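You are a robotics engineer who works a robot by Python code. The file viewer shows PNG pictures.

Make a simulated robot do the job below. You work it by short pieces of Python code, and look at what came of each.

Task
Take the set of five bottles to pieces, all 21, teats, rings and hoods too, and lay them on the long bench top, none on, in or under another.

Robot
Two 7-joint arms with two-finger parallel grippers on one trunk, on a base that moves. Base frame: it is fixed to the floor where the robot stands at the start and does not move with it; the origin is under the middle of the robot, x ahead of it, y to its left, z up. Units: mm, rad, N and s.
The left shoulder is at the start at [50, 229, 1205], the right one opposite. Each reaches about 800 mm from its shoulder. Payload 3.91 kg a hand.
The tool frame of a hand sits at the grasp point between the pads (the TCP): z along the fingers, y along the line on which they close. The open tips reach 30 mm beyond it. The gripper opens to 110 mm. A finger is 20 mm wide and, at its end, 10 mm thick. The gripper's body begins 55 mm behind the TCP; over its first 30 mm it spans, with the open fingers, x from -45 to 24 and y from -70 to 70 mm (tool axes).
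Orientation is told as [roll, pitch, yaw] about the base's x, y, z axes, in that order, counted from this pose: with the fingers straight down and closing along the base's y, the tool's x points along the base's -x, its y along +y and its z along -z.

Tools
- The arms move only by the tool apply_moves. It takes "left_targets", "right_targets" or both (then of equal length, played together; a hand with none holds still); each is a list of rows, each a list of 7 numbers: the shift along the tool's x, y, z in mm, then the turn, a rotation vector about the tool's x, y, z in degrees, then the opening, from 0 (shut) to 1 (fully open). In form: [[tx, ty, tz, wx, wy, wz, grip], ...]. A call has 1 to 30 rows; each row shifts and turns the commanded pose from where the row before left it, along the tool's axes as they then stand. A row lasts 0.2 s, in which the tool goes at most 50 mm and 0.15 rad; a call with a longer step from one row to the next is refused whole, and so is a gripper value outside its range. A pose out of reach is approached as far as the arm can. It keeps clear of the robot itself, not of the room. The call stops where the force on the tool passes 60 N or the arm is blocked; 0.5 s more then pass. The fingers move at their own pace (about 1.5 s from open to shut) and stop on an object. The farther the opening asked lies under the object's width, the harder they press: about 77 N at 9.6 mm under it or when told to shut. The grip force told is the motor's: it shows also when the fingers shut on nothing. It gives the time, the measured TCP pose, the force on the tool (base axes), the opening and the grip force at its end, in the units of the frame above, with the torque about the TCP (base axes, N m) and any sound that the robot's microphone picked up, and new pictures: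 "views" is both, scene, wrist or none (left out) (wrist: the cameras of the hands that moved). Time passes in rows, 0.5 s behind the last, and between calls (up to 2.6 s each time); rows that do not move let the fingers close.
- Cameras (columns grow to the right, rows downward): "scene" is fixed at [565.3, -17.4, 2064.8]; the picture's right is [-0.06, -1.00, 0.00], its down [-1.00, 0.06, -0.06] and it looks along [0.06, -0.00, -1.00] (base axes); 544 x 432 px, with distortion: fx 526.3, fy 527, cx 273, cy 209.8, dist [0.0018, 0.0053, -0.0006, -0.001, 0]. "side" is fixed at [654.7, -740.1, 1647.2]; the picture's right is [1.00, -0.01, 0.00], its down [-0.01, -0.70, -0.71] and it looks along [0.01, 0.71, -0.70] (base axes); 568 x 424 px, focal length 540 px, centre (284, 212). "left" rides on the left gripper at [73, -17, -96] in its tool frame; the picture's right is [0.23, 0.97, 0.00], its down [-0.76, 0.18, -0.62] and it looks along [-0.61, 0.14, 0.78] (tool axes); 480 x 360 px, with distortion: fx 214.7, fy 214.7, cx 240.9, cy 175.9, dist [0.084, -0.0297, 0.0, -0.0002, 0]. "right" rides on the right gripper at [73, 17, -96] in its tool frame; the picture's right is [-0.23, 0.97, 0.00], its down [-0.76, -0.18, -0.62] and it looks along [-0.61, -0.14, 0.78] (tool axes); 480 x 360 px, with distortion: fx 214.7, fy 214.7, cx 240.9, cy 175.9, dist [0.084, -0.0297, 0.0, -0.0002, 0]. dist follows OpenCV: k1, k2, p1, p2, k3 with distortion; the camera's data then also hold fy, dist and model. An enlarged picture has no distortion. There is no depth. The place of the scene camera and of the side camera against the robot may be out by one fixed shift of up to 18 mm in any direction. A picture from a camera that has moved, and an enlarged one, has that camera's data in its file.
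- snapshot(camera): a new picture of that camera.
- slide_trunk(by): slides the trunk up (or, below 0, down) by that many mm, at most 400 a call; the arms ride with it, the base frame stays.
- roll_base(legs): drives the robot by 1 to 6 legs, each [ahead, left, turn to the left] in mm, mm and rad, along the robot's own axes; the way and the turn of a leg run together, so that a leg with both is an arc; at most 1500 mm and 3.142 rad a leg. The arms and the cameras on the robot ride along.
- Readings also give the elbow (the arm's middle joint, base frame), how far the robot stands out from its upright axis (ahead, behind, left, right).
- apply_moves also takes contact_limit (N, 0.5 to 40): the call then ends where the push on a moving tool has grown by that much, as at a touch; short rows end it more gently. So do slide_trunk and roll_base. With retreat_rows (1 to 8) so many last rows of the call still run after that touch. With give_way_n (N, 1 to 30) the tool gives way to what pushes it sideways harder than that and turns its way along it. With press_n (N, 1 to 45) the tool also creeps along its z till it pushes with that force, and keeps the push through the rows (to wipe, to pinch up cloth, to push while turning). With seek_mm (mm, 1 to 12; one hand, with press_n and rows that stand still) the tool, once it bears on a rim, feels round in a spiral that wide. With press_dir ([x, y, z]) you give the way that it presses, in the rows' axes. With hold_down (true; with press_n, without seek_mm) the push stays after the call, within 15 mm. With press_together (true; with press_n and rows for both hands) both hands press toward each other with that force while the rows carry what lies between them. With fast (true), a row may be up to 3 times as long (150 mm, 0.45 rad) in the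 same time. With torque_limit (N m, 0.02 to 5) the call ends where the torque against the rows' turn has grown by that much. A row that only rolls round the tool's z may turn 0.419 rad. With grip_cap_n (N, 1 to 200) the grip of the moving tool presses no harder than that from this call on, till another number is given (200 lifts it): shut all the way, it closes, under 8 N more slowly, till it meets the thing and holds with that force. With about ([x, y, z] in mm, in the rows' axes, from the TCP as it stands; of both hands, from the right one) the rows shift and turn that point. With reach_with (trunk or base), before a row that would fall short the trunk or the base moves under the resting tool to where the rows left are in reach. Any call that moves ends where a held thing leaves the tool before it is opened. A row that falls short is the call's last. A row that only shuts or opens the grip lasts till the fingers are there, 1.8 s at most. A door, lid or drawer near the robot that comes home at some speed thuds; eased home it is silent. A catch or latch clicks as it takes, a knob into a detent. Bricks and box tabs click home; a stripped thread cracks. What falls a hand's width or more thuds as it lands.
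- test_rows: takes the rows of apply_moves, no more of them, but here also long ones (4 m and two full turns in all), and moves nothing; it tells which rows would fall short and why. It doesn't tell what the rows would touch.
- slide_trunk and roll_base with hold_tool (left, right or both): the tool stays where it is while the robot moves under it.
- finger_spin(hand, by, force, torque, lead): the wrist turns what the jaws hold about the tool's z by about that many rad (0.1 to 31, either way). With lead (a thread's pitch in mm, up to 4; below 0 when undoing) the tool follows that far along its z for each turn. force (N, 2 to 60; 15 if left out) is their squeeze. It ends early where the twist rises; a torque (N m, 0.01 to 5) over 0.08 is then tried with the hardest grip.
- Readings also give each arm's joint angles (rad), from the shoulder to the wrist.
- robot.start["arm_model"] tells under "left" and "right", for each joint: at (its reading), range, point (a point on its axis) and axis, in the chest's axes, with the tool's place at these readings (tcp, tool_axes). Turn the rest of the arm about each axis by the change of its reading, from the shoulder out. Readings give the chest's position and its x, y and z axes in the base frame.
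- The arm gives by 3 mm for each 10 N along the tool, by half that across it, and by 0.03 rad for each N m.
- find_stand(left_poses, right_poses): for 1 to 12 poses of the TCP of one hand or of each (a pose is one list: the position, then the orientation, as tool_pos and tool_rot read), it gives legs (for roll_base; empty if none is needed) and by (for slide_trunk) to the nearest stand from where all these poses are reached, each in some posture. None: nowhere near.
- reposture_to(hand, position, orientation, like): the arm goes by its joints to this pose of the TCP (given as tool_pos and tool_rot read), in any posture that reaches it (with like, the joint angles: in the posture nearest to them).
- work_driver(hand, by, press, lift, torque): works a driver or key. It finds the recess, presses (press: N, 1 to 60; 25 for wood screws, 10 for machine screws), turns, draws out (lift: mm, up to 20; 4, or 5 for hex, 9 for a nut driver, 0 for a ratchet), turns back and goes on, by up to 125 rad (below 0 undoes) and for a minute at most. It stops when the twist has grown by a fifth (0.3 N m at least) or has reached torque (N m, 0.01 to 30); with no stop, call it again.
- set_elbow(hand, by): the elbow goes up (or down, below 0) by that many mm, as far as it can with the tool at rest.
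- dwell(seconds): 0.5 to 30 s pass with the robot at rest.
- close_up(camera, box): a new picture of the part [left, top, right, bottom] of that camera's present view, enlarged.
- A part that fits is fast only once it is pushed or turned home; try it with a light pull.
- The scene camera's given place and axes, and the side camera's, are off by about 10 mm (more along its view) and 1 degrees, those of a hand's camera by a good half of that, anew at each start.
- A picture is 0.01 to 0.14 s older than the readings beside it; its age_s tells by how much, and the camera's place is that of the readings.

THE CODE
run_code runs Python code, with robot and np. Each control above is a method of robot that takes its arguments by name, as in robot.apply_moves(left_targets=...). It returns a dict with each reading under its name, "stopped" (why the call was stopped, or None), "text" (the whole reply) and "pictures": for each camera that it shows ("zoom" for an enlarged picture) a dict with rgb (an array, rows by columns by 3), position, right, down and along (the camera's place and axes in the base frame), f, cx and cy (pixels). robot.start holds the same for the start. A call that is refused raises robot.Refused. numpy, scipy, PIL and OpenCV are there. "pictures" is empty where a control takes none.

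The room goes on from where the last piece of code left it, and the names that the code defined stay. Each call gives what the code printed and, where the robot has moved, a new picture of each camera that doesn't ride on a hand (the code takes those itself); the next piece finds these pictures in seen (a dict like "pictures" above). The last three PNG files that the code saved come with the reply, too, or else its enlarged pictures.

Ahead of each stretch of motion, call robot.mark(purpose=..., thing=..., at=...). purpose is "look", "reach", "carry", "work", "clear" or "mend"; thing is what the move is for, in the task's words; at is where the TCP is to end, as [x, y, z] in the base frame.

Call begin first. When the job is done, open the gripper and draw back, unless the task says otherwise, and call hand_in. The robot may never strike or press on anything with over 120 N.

Request:
begin()

```text
The code runs in /workdir/runs/start0.
clock: 0.0
left_tool_pos: [523.0, 226.9, 1189.4]
left_tool_rot: [0.0, -0.002, 0.001]
left_force: [-0.7, -0.3, -0.6]
left_wrist_torque: [-0.01, 0.0, 0.0]
left_finger_gap: 109.9
left_gripper_force: 0.1
left_joint angles: [1.943, 0.653, -1.6, 1.337, -1.325, 1.827, -2.429]
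left_elbow: [289.0, 400.3, 1297.0]
right_tool_pos: [350.1, -226.5, 1165.9]
right_tool_rot: [0.0, 0.001, 0.0]
right_force: [1.1, -0.3, -0.3]
right_wrist_torque: [0.03, 0.03, 0.04]
right_finger_gap: 110.0
right_gripper_force: 0.0
right_joint angles: [1.606, 0.96, -1.066, 2.112, -1.257, 2.011, -1.913]
right_elbow: [243.4, -471.6, 1222.3]
trunk travel left (down, up): [-425.0, 78.0]
robot x, y, heading: [-0.4, 1.5, -0.003]
stands out: [570.0, 295.0, 464.0, 541.0]
chest position: [0.0, 0.4, 1205.2]
chest axes: [[1.0, 0.0, 0.0], [0.0, 1.0, 0.0], [0.0, 0.0, 1.0]]
at 0 s; pictures: scene, side
```

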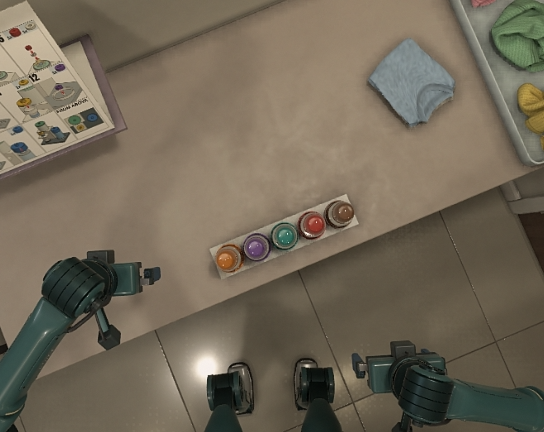

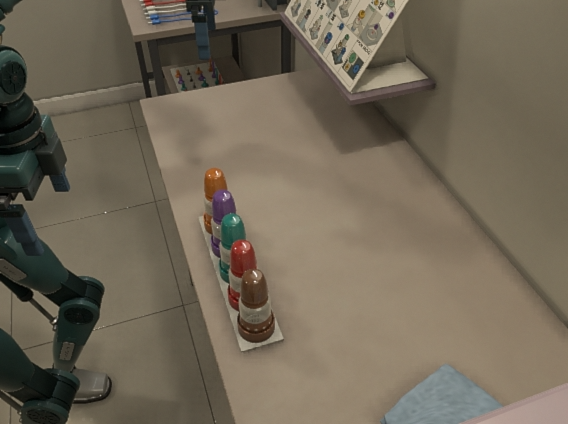

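```python
import json, os
from PIL import Image
print(robot.start.keys())
print(robot.start['text'])
print(robot.start['arm_model'])
for k,v in robot.start['pictures'].items():
    print(k,{a:b for a,b in v.items() if a!='rgb'})
def save(r,name,cam=None):
    p=r['pictures']
    cam=cam or list(p.keys())[0]
    Image.fromarray(p[cam]['rgb']).save(name)
    return p[cam]
z1=save(robot.close_up(camera='scene',box=[200,170,370,300]),'z1.png')
z2=save(robot.close_up(camera='side',box=[150,155,340,365]),'z2.png')
z3=save(robot.close_up(camera='scene',box=[0,0,140,180]),'z3.png')
print({a:b for a,b in z1.items() if a!='rgb'},z1['rgb'].shape)
```

```text
dict_keys(['stopped', 'text', 'clock', 'left_tool_pos', 'left_tool_rot', 'left_force', 'left_wrist_torque', 'left_finger_gap', 'left_gripper_force', 'left_joint angles', 'left_elbow', 'right_tool_pos', 'right_tool_rot', 'right_force', 'right_wrist_torque', 'right_finger_gap', 'right_gripper_force', 'right_joint angles', 'right_elbow', 'trunk travel left (down, up)', 'robot x, y, heading', 'stands out', 'chest position', 'chest axes', 'pictures', 'arm_model'])
clock: 0.0
left_tool_pos: [523.0, 226.9, 1189.4]
left_tool_rot: [0.0, -0.002, 0.001]
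left_force: [-0.7, -0.3, -0.6]
left_wrist_torque: [-0.01, 0.0, 0.0]
left_finger_gap: 109.9
left_gripper_force: 0.1
left_joint angles: [1.943, 0.653, -1.6, 1.337, -1.325, 1.827, -2.429]
left_elbow: [289.0, 400.3, 1297.0]
right_tool_pos: [350.1, -226.5, 1165.9]
right_tool_rot: [0.0, 0.001, 0.0]
right_force: [1.1, -0.3, -0.3]
right_wrist_torque: [0.03, 0.03, 0.04]
right_finger_gap: 110.0
right_gripper_force: 0.0
right_joint angles: [1.606, 0.96, -1.066, 2.112, -1.257, 2.011, -1.913]
right_elbow: [243.4, -471.6, 1222.3]
trunk travel left (down, up): [-425.0, 78.0]
robot x, y, heading: [-0.4, 1.5, -0.003]
stands out: [570.0, 295.0, 464.0, 541.0]
chest position: [0.0, 0.4, 1205.2]
chest axes: [[1.0, 0.0, 0.0], [0.0, 1.0, 0.0], [0.0, 0.0, 1.0]]
{'left': {'at': [1.94308, 0.6524, -1.60134, 1.33692, -1.32488, 1.82719, -2.42932], 'range': [[-1.15192, 2.96706], [-0.40143, 2.56563], [-2.56563, 2.56563], [0.03491, 2.51327], [-2.86234, 2.86234], [-2.00713, 2.00713], [-3.00197, 3.00197]], 'point': [[50.0, 164.6, 0.0], [50.0, 229.0, 0.0], [118.8, 285.5, 26.9], [291.0, 401.3, 93.5], [373.0, 356.1, 122.6], [522.4, 227.2, 174.4], [522.4, 227.2, 119.4]], 'axis': [[0.0, -1.0, 0.0], [-0.3638, 0.0, 0.9315], [-0.7402, -0.6071, -0.2891], [0.3463, 0.0243, -0.9378], [-0.7321, 0.632, -0.254], [0.6532, 0.7572, 0.0012], [-0.0011, -0.0006, 1.0]], 'slides': [False, False, False, False, False, False, False], 'tcp': [522.6, 227.3, -15.6], 'tool_axes': [[-1.0, -0.0005, -0.0011], [-0.0005, 1.0, 0.0006], [0.0011, 0.0006, -1.0]]}, 'right': {'at': [1.60623, 0.95923, -1.06605, 2.11185, -1.25716, 2.00992, -1.91306], 'range': [[-1.15192, 2.96706], [-0.40143, 2.56563], [-2.56563, 2.56563], [0.03491, 2.51327], [-2.86234, 2.86234], [-2.00713, 2.00713], [-3.00197, 3.00197]], 'point': [[50.0, -164.6, 0.0], [50.0, -229.0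, 0.0], [103.4, -305.1, 1.9], [241.8, -472.8, 16.5], [288.0, -399.8, 62.9], [350.0, -225.9, 149.7], [350.0, -225.9, 94.7]], 'axis': [[0.0, -1.0, 0.0], [0.0355, 0.0, -0.9994], [0.5737, -0.8188, 0.0204], [-0.4267, -0.2776, 0.8607], [0.3037, 0.8525, 0.4255], [-0.942, 0.3357, -0.0003], [0.0004, 0.0002, -1.0]], 'slides': [False, False, False, False, False, False, False], 'tcp': [350.1, -225.9, -40.3], 'tool_axes': [[-1.0, 0.0001, -0.0004], [0.0001, 1.0, 0.0002], [0.0004, 0.0002, -1.0]]}}
scene {'position': array([ 565.3,  -17.4, 2064.8]), 'right': array([-0.0634, -0.998 ,  0.    ]), 'down': array([-0.996 ,  0.0632, -0.0636]), 'along': array([ 0.0634, -0.004 , -0.998 ]), 'f': 526.3, 'cx': 273.0, 'cy': 209.8, 'fy': 527.0, 'dist': array([ 0.0018,  0.0053, -0.0006, -0.001 ,  0.    ]), 'model': 'radial', 'age_s': 0.023}
right {'position': array([ 278.2, -206.9, 1261.4]), 'right': array([0.2274, 0.9738, 0.0011]), 'down': array([ 0.7612, -0.1785,  0.6234]), 'along': array([ 0.6073, -0.1409, -0.7818]), 'f': 214.7, 'cx': 240.9, 'cy': 175.9, 'fy': 214.7, 'dist': array([ 0.084 , -0.0297,  0.    , -0.0002,  0.    ]), 'model': 'radial', 'age_s': 0.019}
left {'position': array([ 450.6,  209.9, 1284.7]), 'right': array([-2.271e-01,  9.738e-01,  6.000e-04]), 'down': array([0.761, 0.177, 0.624]), 'along': array([ 0.6076,  0.1422, -0.7814]), 'f': 214.7, 'cx': 240.9, 'cy': 175.9, 'fy': 214.7, 'dist': array([ 0.084 , -0.0297,  0.    , -0.0002,  0.    ]), 'model': 'radial', 'age_s': 0.022}
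side {'position': array([ 654.7, -740.1, 1647.2]), 'right': array([ 0.9999, -0.01  ,  0.    ]), 'down': array([-0.007 , -0.6996, -0.7145]), 'along': array([ 0.0072,  0.7145, -0.6996]), 'f': 539.7, 'cx': 284.0, 'cy': 212.0, 'age_s': 0.036}
{'position': array([ 565.3,  -17.4, 2064.8]), 'right': array([-0.0634, -0.998 ,  0.    ]), 'down': array([-0.996 ,  0.0632, -0.0636]), 'along': array([ 0.0634, -0.004 , -0.998 ]), 'f': 1683.6, 'cx': 233.3, 'cy': 136.9, 'age_s': 0.023} (435, 544, 3)
at 0 s; pictures: z1.png, z2.png, z3.png
```

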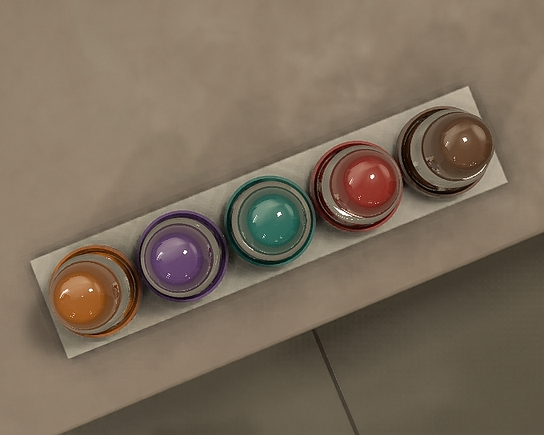

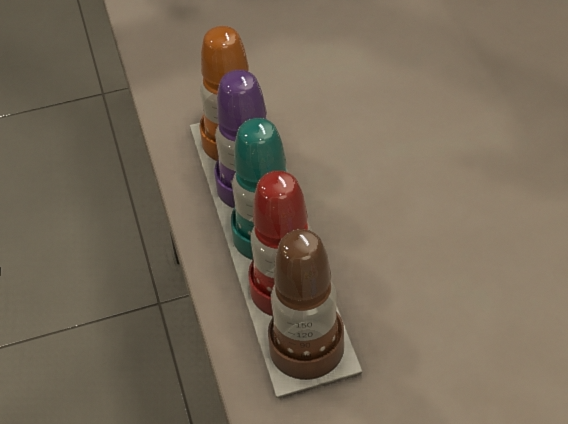

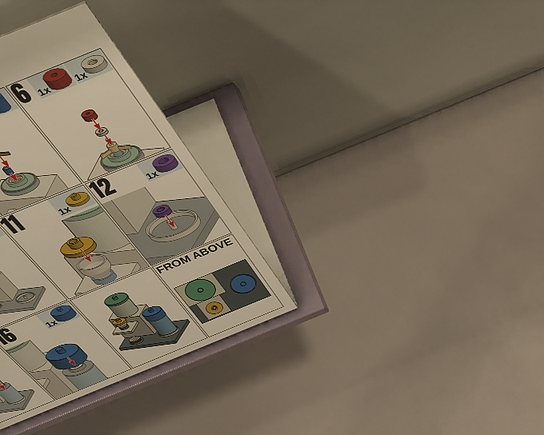

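```python
z1=save(robot.close_up(camera='side',box=[215,255,305,355]),'z1.png')
z2=save(robot.snapshot(camera='left'),'z2.png')
z3=save(robot.snapshot(camera='right'),'z3.png')
```

```text
at 0 s; pictures: z1.png, z2.png, z3.png
```

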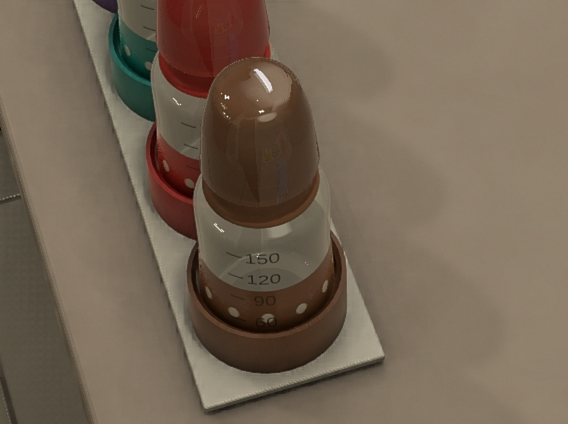

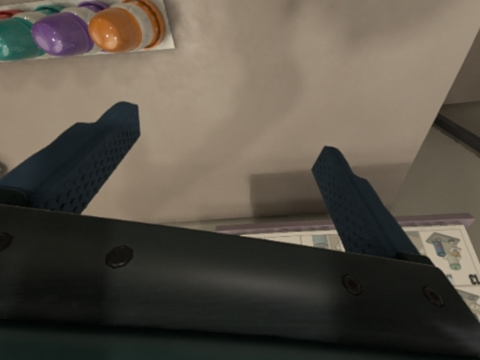

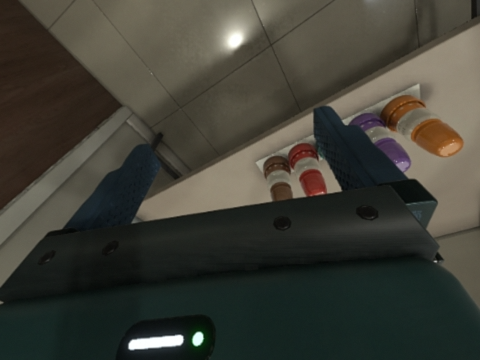

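```python
zr=save(robot.close_up(camera='right',box=[370,80,470,170]),'z1.png')
zl=save(robot.close_up(camera='left',box=[70,0,190,70]),'z2.png')
zr2=save(robot.close_up(camera='right',box=[245,130,335,205]),'z3.png')
```

```text
at 0 s; pictures: z1.png, z2.png, z3.png
```

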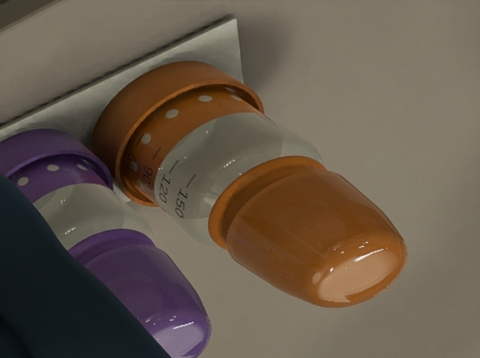

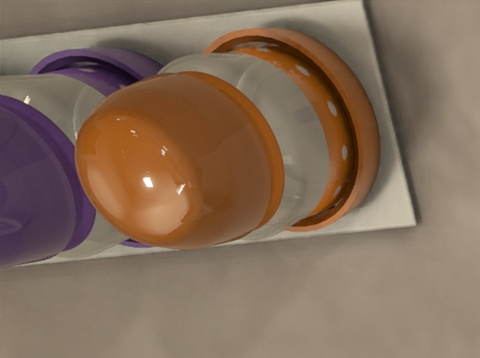

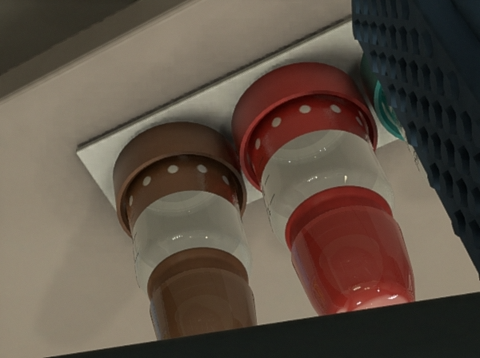

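```python
import cv2
from scipy.spatial.transform import Rotation as Rot
from scipy.optimize import least_squares
np.set_printoptions(precision=1,suppress=True,linewidth=160)
def ray(c,u,v):
    fx=c['f'];fy=c.get('fy',fx)
    if c.get('dist') is not None:
        K=np.array([[fx,0,c['cx']],[0,fy,c['cy']],[0,0,1.]])
        x,y=cv2.undistortPoints(np.array([[[u,v]]],float),K,np.array(c['dist'],float))[0,0]
    else: x,y=(u-c['cx'])/fx,(v-c['cy'])/fy
    d=np.array(c['right'])*x+np.array(c['down'])*y+np.array(c['along'])
    return np.array(c['position'],float),d/np.linalg.norm(d)
def proj(c,P):
    P=np.atleast_2d(P)-c['position']
    X=np.stack([P@c['right'],P@c['down'],P@c['along']],1)
    fx=c['f'];fy=c.get('fy',fx)
    K=np.array([[fx,0,c['cx']],[0,fy,c['cy']],[0,0,1.]])
    d=np.array(c['dist'],float) if c.get('dist') is not None else np.zeros(5)
    return cv2.projectPoints(X,np.zeros(3),np.zeros(3),K,d)[0][:,0]
def onz(c,u,v,z):
    o,d=ray(c,u,v);return o+d*(z-o[2])/d[2]
def tri(*obs):
    A=np.zeros((3,3));b=np.zeros(3);R=[]
    for c,u,v in obs:
        o,d=ray(c,u,v);M=np.eye(3)-np.outer(d,d);A+=M;b+=M@o;R.append((o,M))
    p=np.linalg.solve(A,b)
    return p,np.array([np.linalg.norm(M@(p-o)) for o,M in R])
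def zoom(cam,box,name=None):
    p=robot.close_up(camera=cam,box=[int(b) for b in box])['pictures']['zoom']
    if name: Image.fromarray(p['rgb']).save(name)
    return p
sc=zoom('scene',[200,170,370,300]);sd=zoom('side',[150,155,340,365]);sd2=zoom('side',[215,255,305,355])
S=robot.start['pictures']
print('corner brown far',tri((sc,469,86),(sd2,384,357)))
print('corner brown near',tri((sc,507,182),(sd2,204,409)))
print('corner orange near',tri((sc,68,358),(sd,191,125)), tri((sc,68,358),(zr,235,16)),tri((zl,361,0),(zr,235,16)))
print('corner orange far',tri((sc,30,260),(zl,415,225)))
print('corner brown near',tri((sc,507,182),(zr2,77,148)),tri((sd2,204,409),(zr2,77,148)))
for n,a,b in [('or',(80,297),(222,33)),('pu',(176,261),(239,77)),('te',(274,220),(259,127)),('re',(370,183),(278,182)),('br',(466,144),(301,243))]:
    print(n,tri((sc,*a),(sd,*b)))
```

```text
corner brown far (array([ 666. , -202.9,  800.3]), array([6.7, 6.7]))
corner brown near (array([ 591.2, -226.7,  799.7]), array([7.6, 7.6]))
corner orange near (array([481.7, 109.8, 802.5]), array([7., 7.])) (array([489.5, 110.5, 794.5]), array([1.9, 1.9])) (array([473.1,  85.4, 830.2]), array([1.5, 1.5]))
corner orange far (array([551.6, 121.8, 853.1]), array([13.6, 13.6]))
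corner brown near (array([ 600. , -234.8,  793.1]), array([8., 8.])) (array([ 584.8, -240.2,  818.9]), array([0.8, 0.8]))
or (array([530.8,  84.3, 955.1]), array([6.3, 6.3]))
pu (array([551.2,  20.2, 954.9]), array([5.4, 5.4]))
te (array([573.9, -45.9, 954.2]), array([5.5, 5.5]))
re (array([ 594.1, -110.8,  952.3]), array([5.8, 5.8]))
br (array([ 615.8, -176.2,  950.3]), array([5.8, 5.8]))
at 0 s; pictures: 011_zoom.png, 012_zoom.png, 013_zoom.png
```

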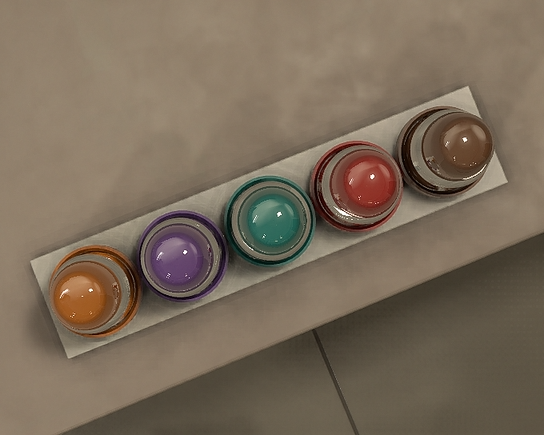

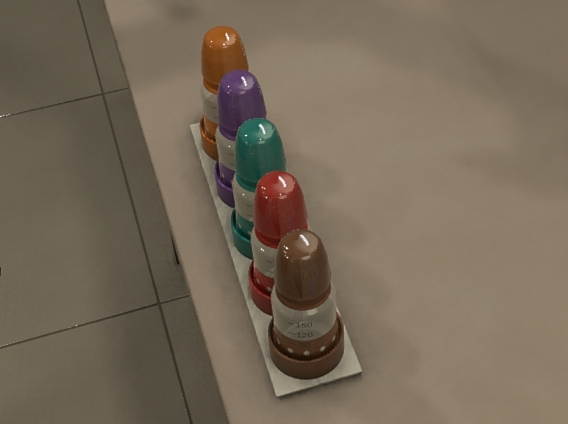

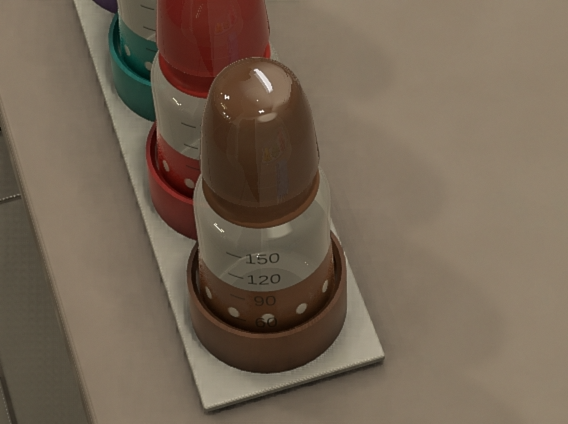

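```python
f1=zoom('side',[0,165,100,265],'z1.png')
f2=zoom('side',[155,0,255,75],'z2.png')
f3=zoom('scene',[80,235,180,315],'z3.png')
def Rtool(rpy):
    return Rot.from_euler('xyz',rpy).as_matrix()@np.diag([-1.,1,-1])
def tips(r,h):
    p=np.array(r[h+'_tool_pos']);R=Rtool(r[h+'_tool_rot']);g=r[h+'_finger_gap']/2
    return np.array([p+R@np.array([x,s*(g+t),30]) for s in(-1,1) for x in(-10,10) for t in (0,10)])
print(proj(f1,tips(robot.start,'right')))
print(proj(f2,tips(robot.start,'left')))
print(proj(f3,tips(robot.start,'left')))
```

```text
[[202.2 355.2]
 [192.  380.5]
 [135.  355.7]
 [124.1 381. ]
 [302.3 108. ]
 [310.4  88. ]
 [242.  108.4]
 [250.7  88.4]]
[[328.7 310.6]
 [326.1 325.8]
 [267.1 311.1]
 [264.1 326.3]
 [354.7 156.6]
 [356.9 143.7]
 [297.7 157. ]
 [300.2 144.1]]
[[455.1 186.1]
 [486.8 184. ]
 [458.4 250. ]
 [490.2 248. ]
 [105.6 208.7]
 [ 73.8 210.8]
 [108.4 272.7]
 [ 76.6 274.8]]
at 0 s; pictures: z1.png, z2.png, z3.png
```

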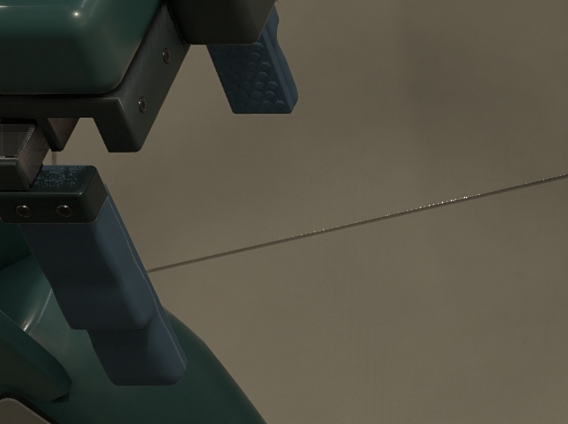

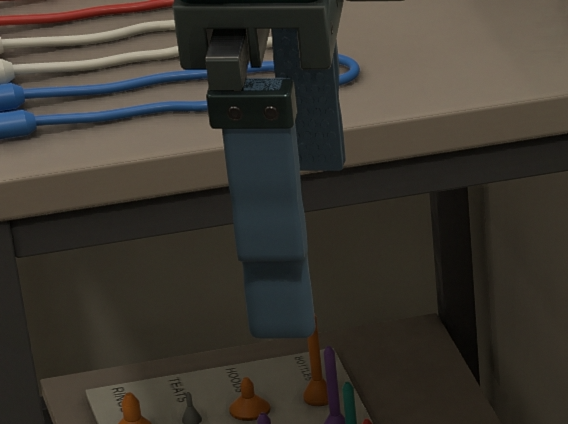

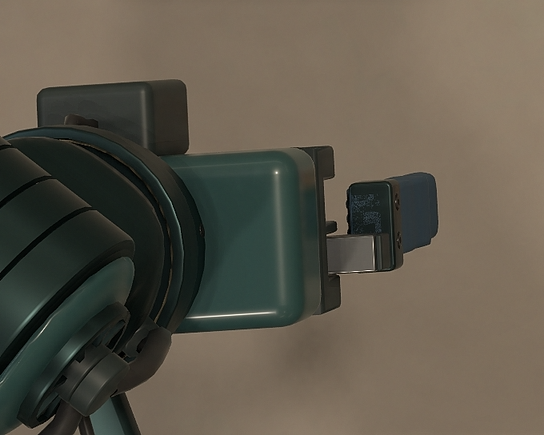

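```python
f4=zoom('scene',[340,325,440,405],'z1.png')
f5=zoom('side',[120,0,340,165],'z2.png')
f6=zoom('scene',[344,0,544,240],'z3.png')
print(proj(f4,tips(robot.start,'right')))
```

```text
[[499.9 146.1]
 [531.  144.1]
 [505.1 209.5]
 [536.3 207.5]
 [157.1 168.2]
 [125.9 170.2]
 [161.8 231.7]
 [130.6 233.7]]
at 0 s; pictures: z1.png, z2.png, z3.png
```

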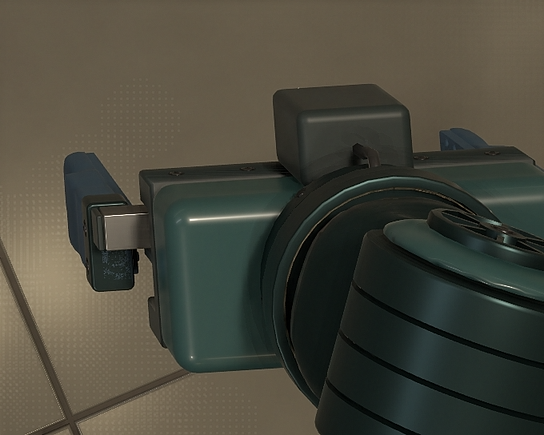

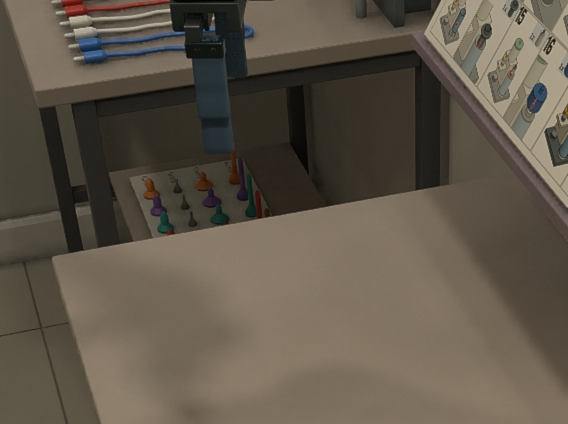

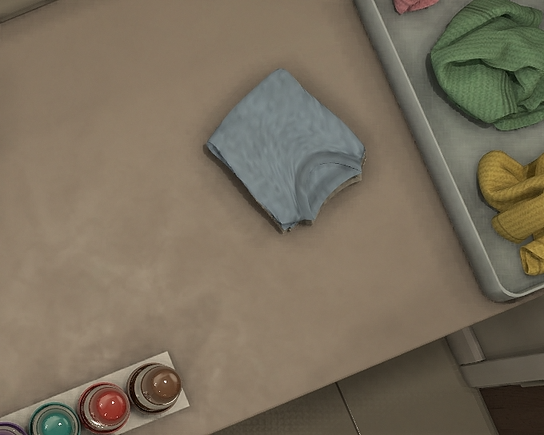

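```python
def side_by_side(ps,name):
    h=max(p['rgb'].shape[0] for p in ps)
    Image.fromarray(np.hstack([np.pad(p['rgb'],((0,h-p['rgb'].shape[0]),(0,0),(0,0))) for p in ps])).save(name)
def bright(p,g=0.6):
    q=dict(p);q['rgb']=(255*(p['rgb']/255.)**g).astype(np.uint8);return q
l1=zoom('left',[85,85,165,145]);l2=zoom('left',[290,135,370,195])
r1=zoom('right',[100,130,180,190]);r2=zoom('right',[285,95,365,155])
side_by_side([bright(l1),bright(l2)],'z1.png');side_by_side([bright(r1),bright(r2)],'z2.png')
print(proj(l1,tips(robot.start,'left'))[:4],proj(l2,tips(robot.start,'left'))[4:])
print(proj(r1,tips(robot.start,'right'))[:4],proj(r2,tips(robot.start,'right'))[4:])
a=zoom('scene',[280,250,400,420]);b=zoom('right',[160,0,340,135])
side_by_side([a,b],'z3.png');print(a['rgb'].shape)
```

```text
[[412.3 337.5]
 [317.4 319.2]
 [410.1 166.6]
 [306.3 144.8]] [[133.3 221.7]
 [208.3 236.1]
 [208.   85.2]
 [288.4 102.1]]
[[391.2 252.8]
 [316.2 267.4]
 [314.1 116.3]
 [233.6 133.4]] [[223.4 279.7]
 [317.3 261.3]
 [223.  110.2]
 [325.8  88.3]]
(435, 544, 3)
at 0 s; pictures: z1.png, z2.png, z3.png
```

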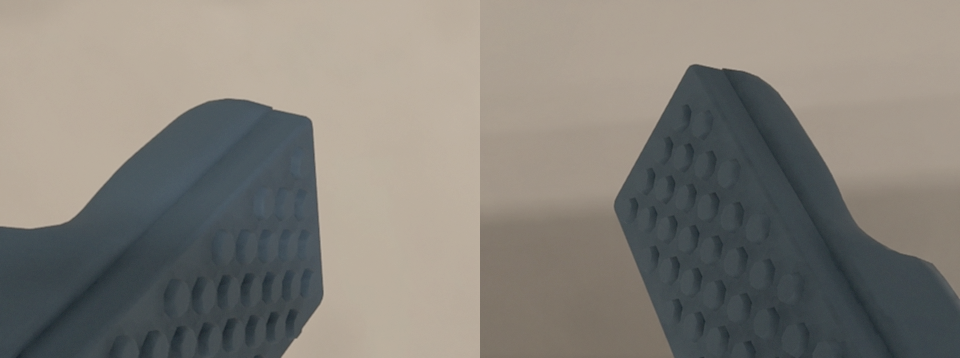

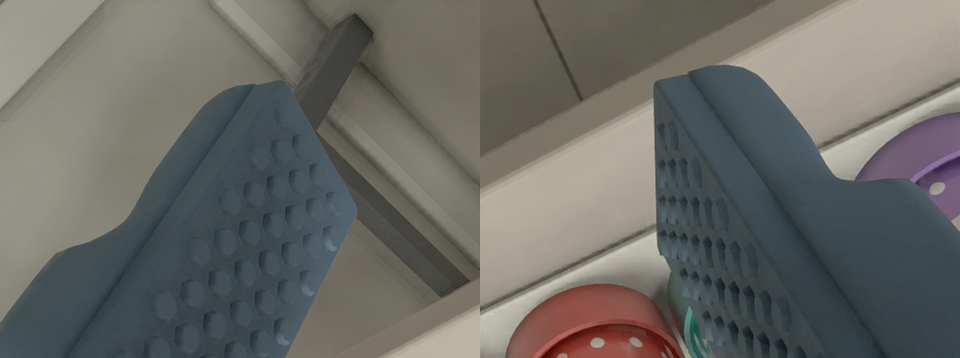

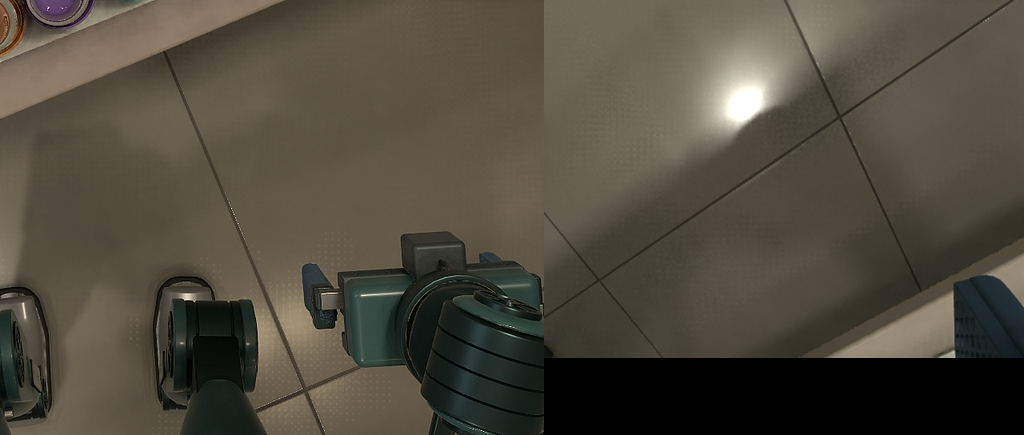

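```python
fa,fb=a,b
CAMS=['scene','side','left','right']
CORR={k:np.zeros(6) for k in CAMS}
def fix(c,name,x=None):
    x=CORR[name] if x is None else x
    R=np.stack([c['right'],c['down'],c['along']],1)
    U,_,Vt=np.linalg.svd(R);R=U@Vt
    R2=R@Rot.from_rotvec(np.radians(x[3:])).as_matrix()
    q=dict(c);q['position']=np.array(c['position'])+R@x[:3];q['right'],q['down'],q['along']=R2.T
    return q
def tp(r,h,v): return np.array(r[h+'_tool_pos'])+Rtool(r[h+'_tool_rot'])@np.array(v,float)
st=robot.start
KNOWN=[ # camname,pic,uv,P,sigma px
('side',f1,(146,385),tp(st,'right',[0,-64,30]),4),('side',f1,(263,113),tp(st,'right',[0,55,30]),3),
('side',f2,(282.5,337),tp(st,'left',[0,-64,30]),4),('side',f2,(343,170),tp(st,'left',[-10,55,30]),4),
('scene',f3,(437,205),tp(st,'left',[0,-65,28]),4),('scene',f4,(66,186),tp(st,'right',[0,65,28]),4),('scene',f4,(440,131),tp(st,'right',[-10,-55,30]),4),
('left',l1,(313,117),tp(st,'left',[10,-55,30]),5),('left',l1,(324,298),tp(st,'left',[-10,-55,30]),5),
('left',l2,(212,62),tp(st,'left',[10,55,30]),5),('left',l2,(133,206),tp(st,'left',[-10,55,30]),5),
('right',r1,(284,79),tp(st,'right',[10,-55,30]),5),('right',r1,(359,211),tp(st,'right',[-10,-55,30]),5),
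('right',r2,(173,79),tp(st,'right',[10,55,30]),5),('right',r2,(180,253),tp(st,'right',[-10,55,30]),5)]
FREE={ # name:(obs list, z constraint key)
'bf':([('scene',sc,(469,86),1),('side',sd2,(384,357),1.5)],'plate'),
'bn':([('scene',sc,(507,182),1),('side',sd2,(204,409),1.5),('right',zr2,(77,148),2)],'plate'),
'on':([('scene',sc,(68,358),1),('side',sd,(191,125),1),('right',zr,(235,16),2),('left',zl,(361,-1),3)],'plate'),
'of':([('scene',sc,(30,260),1),('left',zl,(415,225),2)],'plate'),
'fl1':([('scene',fa,(303,390),1),('right',fb,(295,117),1.5)],0.),
'fl2':([('scene',S['scene'],(497,340),1),('right',fb,(55,280),1.5)],0.),
}
def BA(verbose=True):
    names=list(FREE);zk=sorted({v[1] for v in FREE.values() if isinstance(v[1],str)})
    P0=[tri(*[(fix(c,n),*uv) for n,c,uv,s in FREE[k][0]])[0] for k in names]
    z0=[np.mean([P0[i][2] for i,k in enumerate(names) if FREE[k][1]==z]) for z in zk]
    x0=np.concatenate([CORR[k] for k in CAMS]+P0+[z0])
    def res(x,show=False):
        C={k:x[6*i:6*i+6] for i,k in enumerate(CAMS)};out=[]
        for k in CAMS:
            sg=np.array([10,10,14,.8,.8,.8]) if k in('scene','side') else np.array([4,4,7,.5,.5,.5])
            out+=list(C[k]/sg)
        for n,c,uv,P,s in KNOWN:
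            e=(proj(fix(c,n,C[n]),P)[0]-uv);out+=list(e/s)
            if show:print('K',n,e)
        for i,k in enumerate(names):
            P=x[24+3*i:27+3*i]
            for n,c,uv,s in FREE[k][0]:
                e=(proj(fix(c,n,C[n]),P)[0]-uv);out+=list(e/s)
                if show:print(k,n,e,P)
            z=FREE[k][1]
            if isinstance(z,str): out.append((P[2]-x[24+3*len(names)+zk.index(z)])/0.5)
            elif z is not None: out.append((P[2]-z)/1.)
        return np.array(out)
    s=least_squares(res,x0,loss='soft_l1',f_scale=2)
    if verbose:res(s.x,True)
    for i,k in enumerate(CAMS):CORR[k]=s.x[6*i:6*i+6];print(k,np.round(CORR[k],2).tolist())
    return {k:s.x[24+3*i:27+3*i] for i,k in enumerate(names)}
PT=BA()
```

```text
K side [ 6.5 -2.2]
K side [-1.1 -0.6]
K side [-7.2  0.9]
K side [  0.  -17.8]
K scene [  -2.3 -103.5]
K scene [-18.9 -15.6]
K scene [14.2  9.7]
K left [10.5 -6.8]
K left [-23.   43.1]
K left [ 4.1 -2.6]
K left [-10.5  -4.6]
K right [ 5.9 -0.9]
K right [ 1.2 15.3]
K right [-6.3 -8.3]
K right [-1.  -3.2]
bf scene [-1.3 -1.1] [ 712.9 -149.2  666.7]
bf side [-1.6  2. ] [ 712.9 -149.2  666.7]
bn scene [ 4.  10.1] [ 623.2 -181.6  666.4]
bn side [ 1.4 -1.1] [ 623.2 -181.6  666.4]
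bn right [104.    8.8] [ 623.2 -181.6  666.4]
on scene [0.8 9.5] [485.8 187.2 666.7]
on side [0.8 1.7] [485.8 187.2 666.7]
on right [ 0.9 11.5] [485.8 187.2 666.7]
on left [13.4  1.6] [485.8 187.2 666.7]
of scene [-0.2 -0. ] [576.5 222.3 666.6]
of left [-0.4 -0.2] [576.5 222.3 666.6]
fl1 scene [-0.8 -2.6] [  64.5 -126.2    0. ]
fl1 right [ -41.6 -170.1] [  64.5 -126.2    0. ]
fl2 scene [ -1.3 -59. ] [ 496.7 -656.3    0. ]
fl2 right [-3.  -2.8] [ 496.7 -656.3    0. ]
scene [184.6, 105.69, 18.71, 5.23, -10.34, -2.17]
side [3.71, -85.42, -56.37, -4.47, 1.36, -3.93]
left [-39.21, -7.14, 25.71, -1.83, 16.81, 3.99]
right [9.2, 24.27, 2.46, 8.0, -1.64, -1.05]
at 0 s; pictures: none, as the robot has not moved
```

```python
CORR={k:np.zeros(6) for k in CAMS}
del FREE['fl1'],FREE['fl2']
PT=BA()
print(onz(fix(fa,'scene'),303,390,0),onz(fix(S['scene'],'scene'),497,340,0),onz(fix(S['scene'],'scene'),157,330,0))
print(onz(fix(fb,'right'),295,117,0),onz(fix(fb,'right'),55,280,0))
print(onz(fix(S['side'],'side'),155,202,0),onz(fix(S['side'],'side'),184,306,0),onz(fix(S['side'],'side'),135,127,0))
```

```text
K side [ 1.3 -2. ]
K side [-1.1  1.5]
K side [ 0.5 -0.4]
K side [ 0.7 -0.9]
K scene [-0.6 -1.5]
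K scene [5.1 0.8]
K scene [-1.  -0.5]
K left [ 0.7 -4.4]
K left [0.9 5.4]
K left [ 0.8 -2.6]
K left [-2.2  2. ]
K right [-0.7 -1. ]
K right [2.3 4.2]
K right [1.9 0.7]
K right [-1.7 -3.5]
bf scene [-0.3 -0.2] [ 664.  -216.2  822.6]
bf side [-0.3  0.5] [ 664.  -216.2  822.6]
bn scene [0.1 0.6] [ 590.5 -239.6  822.4]
bn side [ 0.6 -0.4] [ 590.5 -239.6  822.4]
bn right [-0.8  0.5] [ 590.5 -239.6  822.4]
on scene [-0.1 -0.3] [481.9  92.6 822.5]
on side [-0.4  0.2] [481.9  92.6 822.5]
on right [ 0.1 -0.1] [481.9  92.6 822.5]
on left [ 0. -0.] [481.9  92.6 822.5]
of scene [0.  0.2] [555.2 116.5 822.5]
of left [-0.1  0.4] [555.2 116.5 822.5]
scene [17.28, -5.07, -5.11, -0.52, -0.0, -0.05]
side [6.62, -0.3, -3.65, 0.13, -0.11, -0.03]
left [3.82, 0.27, 11.69, -0.49, 0.12, -0.17]
right [5.15, 2.95, -2.11, -0.44, -0.21, -0.5]
[ -80.1 -300.8    0. ] [ 121.7 -880.1    0. ] [243.2 437.4   0. ]
[ 491.4 -107.     0. ] [ 687.1 -674.1    0. ]
[  98.2 1019.8    0. ] [298.  453.3   0. ] [ -99.6 1594.2    0. ]
at 0 s; pictures: none, as the robot has not moved
```

```python
RC=np.mean([PT[k] for k in('bf','bn','on','of')],0)
el=(PT['on']+PT['of']-PT['bn']-PT['bf'])/2;print(np.linalg.norm(el));el[2]=0;el/=np.linalg.norm(el)
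ea=np.array([el[1],-el[0],0]);TH=np.arctan2(ea[1],ea[0]);print(RC,np.degrees(TH))
def B(a,l,z): return np.array([RC[0],RC[1],0])+a*ea+l*el+np.array([0,0,z])
def toB(P): d=np.array(P)-RC;return np.array([d@ea,d@el,P[2]])
for n,a,b in [('or',(80,297),(222,33)),('pu',(176,261),(239,77)),('te',(274,220),(259,127)),('re',(370,183),(278,182)),('br',(466,144),(301,243))]:
    p,e=tri((fix(sc,'scene'),*a),(fix(sd,'side'),*b));print(n,toB(p),e)
from PIL import ImageDraw
def circ(C,r,n=90): t=np.linspace(0,2*np.pi,n);return np.array(C)+r*np.stack([np.cos(t),np.sin(t),0*t],1)
def overlay(c,name,curves,k=2,g=0.75):
    cf=fix(c,name);im=Image.fromarray(bright(c,g)['rgb']);im=im.resize((im.width*k,im.height*k),Image.LANCZOS);d=ImageDraw.Draw(im)
    for i,P in enumerate(curves):
        uv=(proj(cf,P)+0.5)*k
        col=[(0,255,0),(255,255,0),(0,255,255),(255,0,255)][i%4]
        for q in uv: d.ellipse([q[0]-0.8,q[1]-0.8,q[0]+0.8,q[1]+0.8],fill=col)
    return im
def fitcirc(obs,C0,r0,fixxy=False):
    def res(x):
        C=np.array([x[0],x[1],x[2]]) if not fixxy else np.array([C0[0],C0[1],x[2]])
        out=[]
        for n,c,pts in obs:
            uv=proj(fix(c,n),circ(C,x[3],1500))
            out+=[np.min(np.linalg.norm(uv-p,axis=1)) for p in np.array(pts,float)]
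        return out
    from scipy.optimize import minimize
    s=minimize(lambda x:np.sum(np.square(res(x))),np.r_[C0,r0],method='Nelder-Mead',options=dict(xatol=.02,fatol=.01,initial_simplex=np.r_[C0,r0]+np.vstack([np.zeros(4),np.eye(4)*3])))
    x=s.x.copy()
    if fixxy:x[:2]=C0[:2]
    return x,np.array(res(s.x))
prof=[(823,33),(846,33),(890,28),(905,23.5),(913,23.5),(965,16)]
overlay(sd2,'side',[circ(B(0,-136,z),r) for z,r in prof]).save('z1.png')
overlay(zr,'right',[circ(B(0,136,z),r) for z,r in prof]).save('z2.png')
overlay(zl,'left',[circ(B(0,136,z),r) for z,r in prof]).save('z3.png')
```

```text
349.7399436202239
[572.9 -61.6 822.5] 18.096759901530035
or [  0.5 135.5 972.6] [0.3 0.3]
pu [ -0.   68.8 972.7] [1.1 1.1]
te [  1.   -0.3 972.4] [1. 1.]
re [  0.  -67.5 970.9] [0.7 0.7]
br [   0.4 -135.5  969.5] [0.6 0.6]
at 0 s; pictures: z1.png, z2.png, z3.png
```

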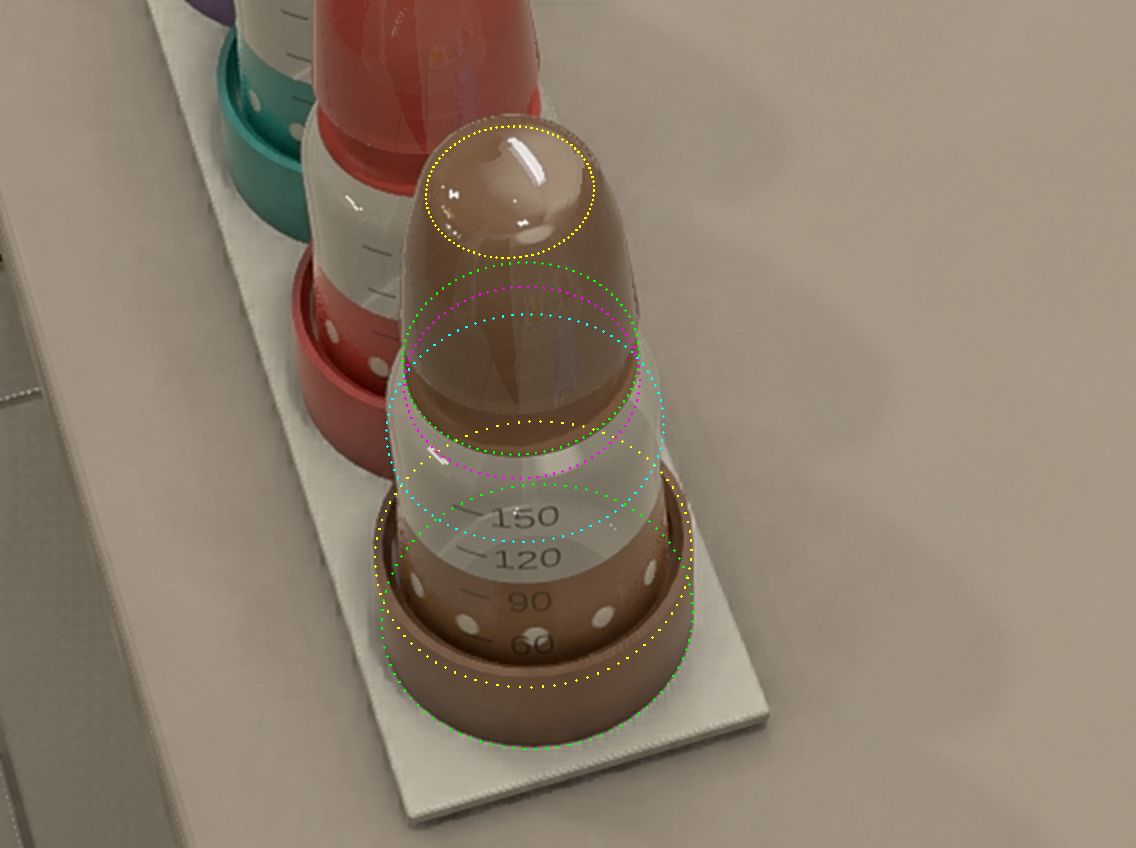

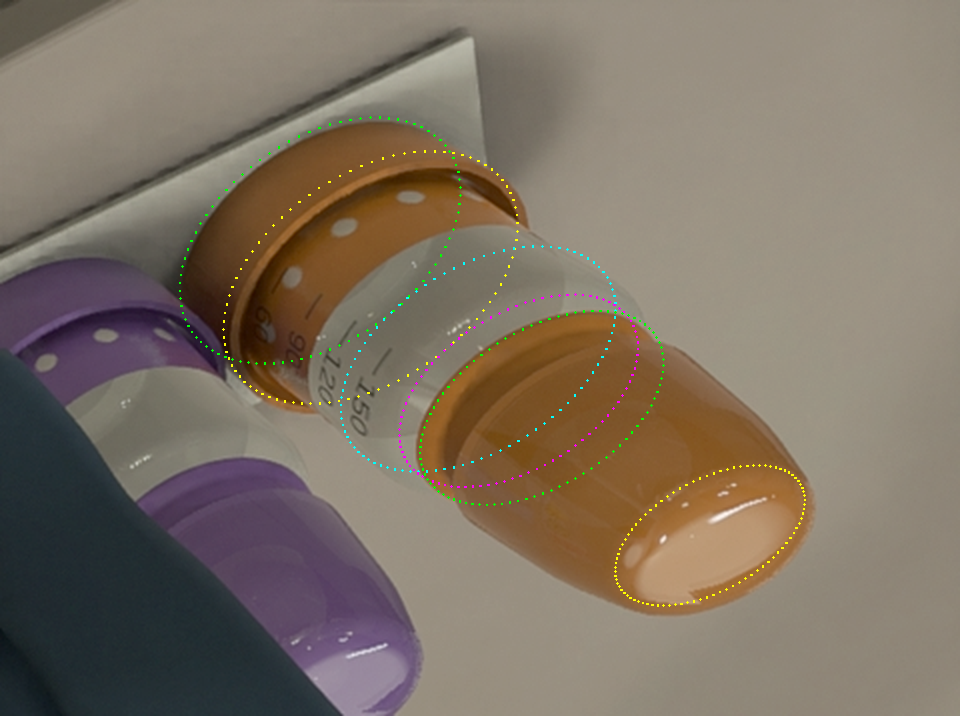

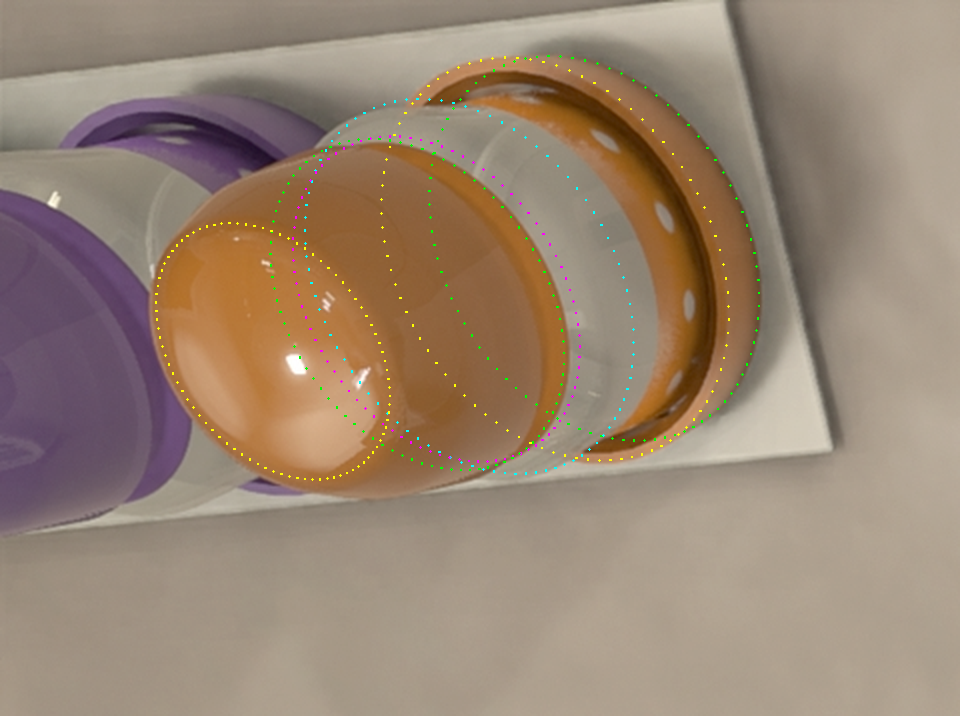

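```python
prof=[(852,32.5),(900,28),(913,23.5),(923,22.7),(935,22.7),(950,20.5),(962,18),(970,13)]
overlay(sd2,'side',[circ(B(0,-136,z),r) for z,r in prof]).save('z1.png')
overlay(zr,'right',[circ(B(0,136,z),r) for z,r in prof]).save('z2.png')
for n,(u,v) in dict(e1=(0,395),e2=(157,329),e3=(300,270),e4=(440,211),e5=(520,177),back1=(110,72),back2=(280,2),cloth1=(411,128),cloth2=(367,80),cloth3=(453,95),tray=(527,165),tray2=(450,0)).items():
    print(n,toB(onz(fix(S['scene'],'scene'),u,v,818)))
print('shelf',tri((fix(S['scene'],'scene'),127,128),(fix(S['side'],'side'),352,100)),tri((fix(S['scene'],'scene'),90,35),(fix(S['side'],'side'),436,84)))
print(toB(tri((fix(S['scene'],'scene'),127,128),(fix(S['side'],'side'),352,100))[0]))
print('left end',toB(onz(fix(S['side'],'side'),140,99,818)))
print('robot',toB(np.array([0,0,0.])))
print('knee',tri((fix(S['scene'],'scene'),230,375),(fix(S['side'],'side'),102,300)))
print('toe',onz(fix(S['scene'],'scene'),240,362,30))
```

```text
e1 [-98.7 752.6 818. ]
e2 [-91.9 358.5 818. ]
e3 [-88.1  -5.4 818. ]
e4 [ -81.7 -367.5  818. ]
e5 [ -77.5 -576.7  818. ]
back1 [522.4 244.  818. ]
back2 [ 531.5 -201.4  818. ]
cloth1 [ 128.2 -379.6  818. ]
cloth2 [ 275.5 -325.5  818. ]
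cloth3 [ 164.8 -504.4  818. ]
tray [ -57.1 -603.6  818. ]
tray2 [ 383.2 -587.9  818. ]
shelf (array([ 811.5,  245. , 1018.5]), array([2.2, 2.2])) (array([1006.2,  311.3, 1016.4]), array([0.9, 0.9]))
[ 322.   217.4 1018.5]
left end [-95.2 696.2 818. ]
robot [-525.4  236.6    0. ]
knee (array([181.5, 118.1, 491.2]), array([5.8, 5.8]))
toe [107.2 120.2  30. ]
at 0 s; pictures: z1.png, z2.png
```

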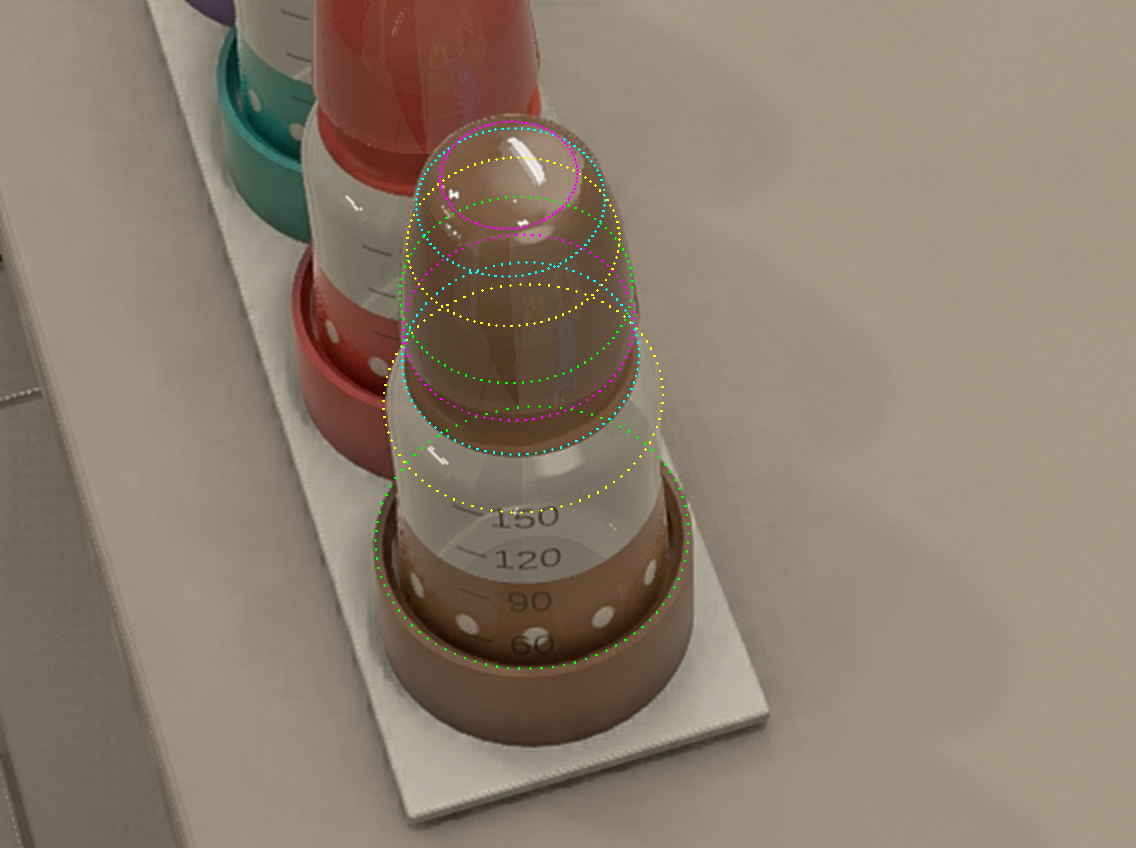

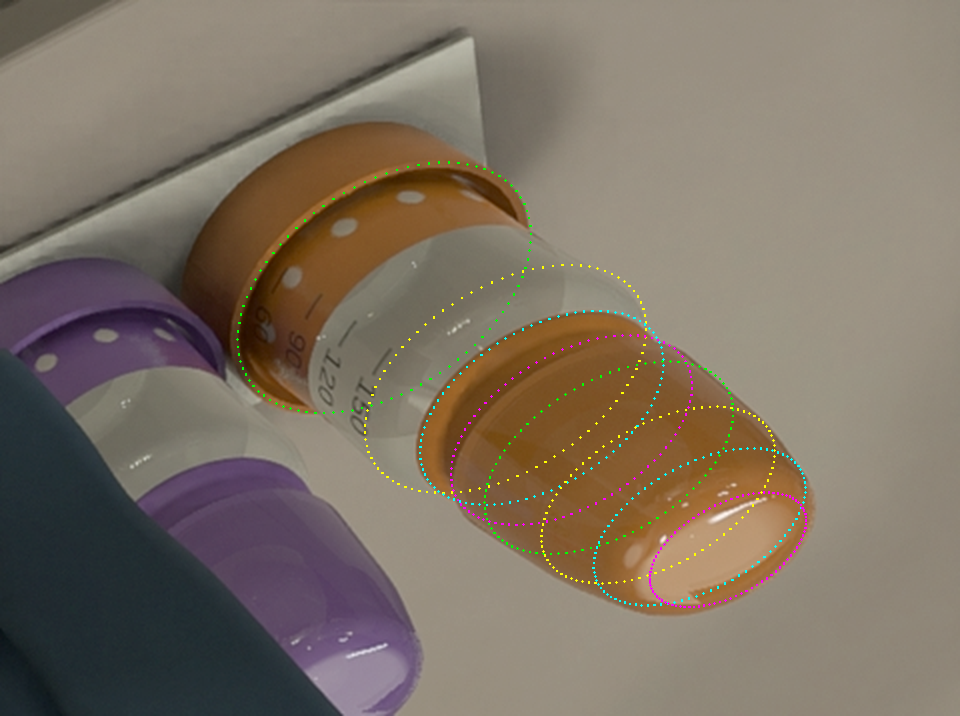

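```python
a=zoom('side',[160,235,240,315]);b=zoom('right',[90,60,270,195])
side_by_side([bright(a),bright(b)],'z1.png')
g1=zoom('side',[0,20,200,170+60]);g2=zoom('scene',[40,235,180,365]);g3=zoom('side',[0,220,240,424])
side_by_side([bright(g1),bright(g2)],'z2.png')
side_by_side([bright(g3),bright(zoom('scene',[180,340,370,432]))],'z3.png')
```

```text
at 0 s; pictures: z1.png, z2.png, z3.png
```

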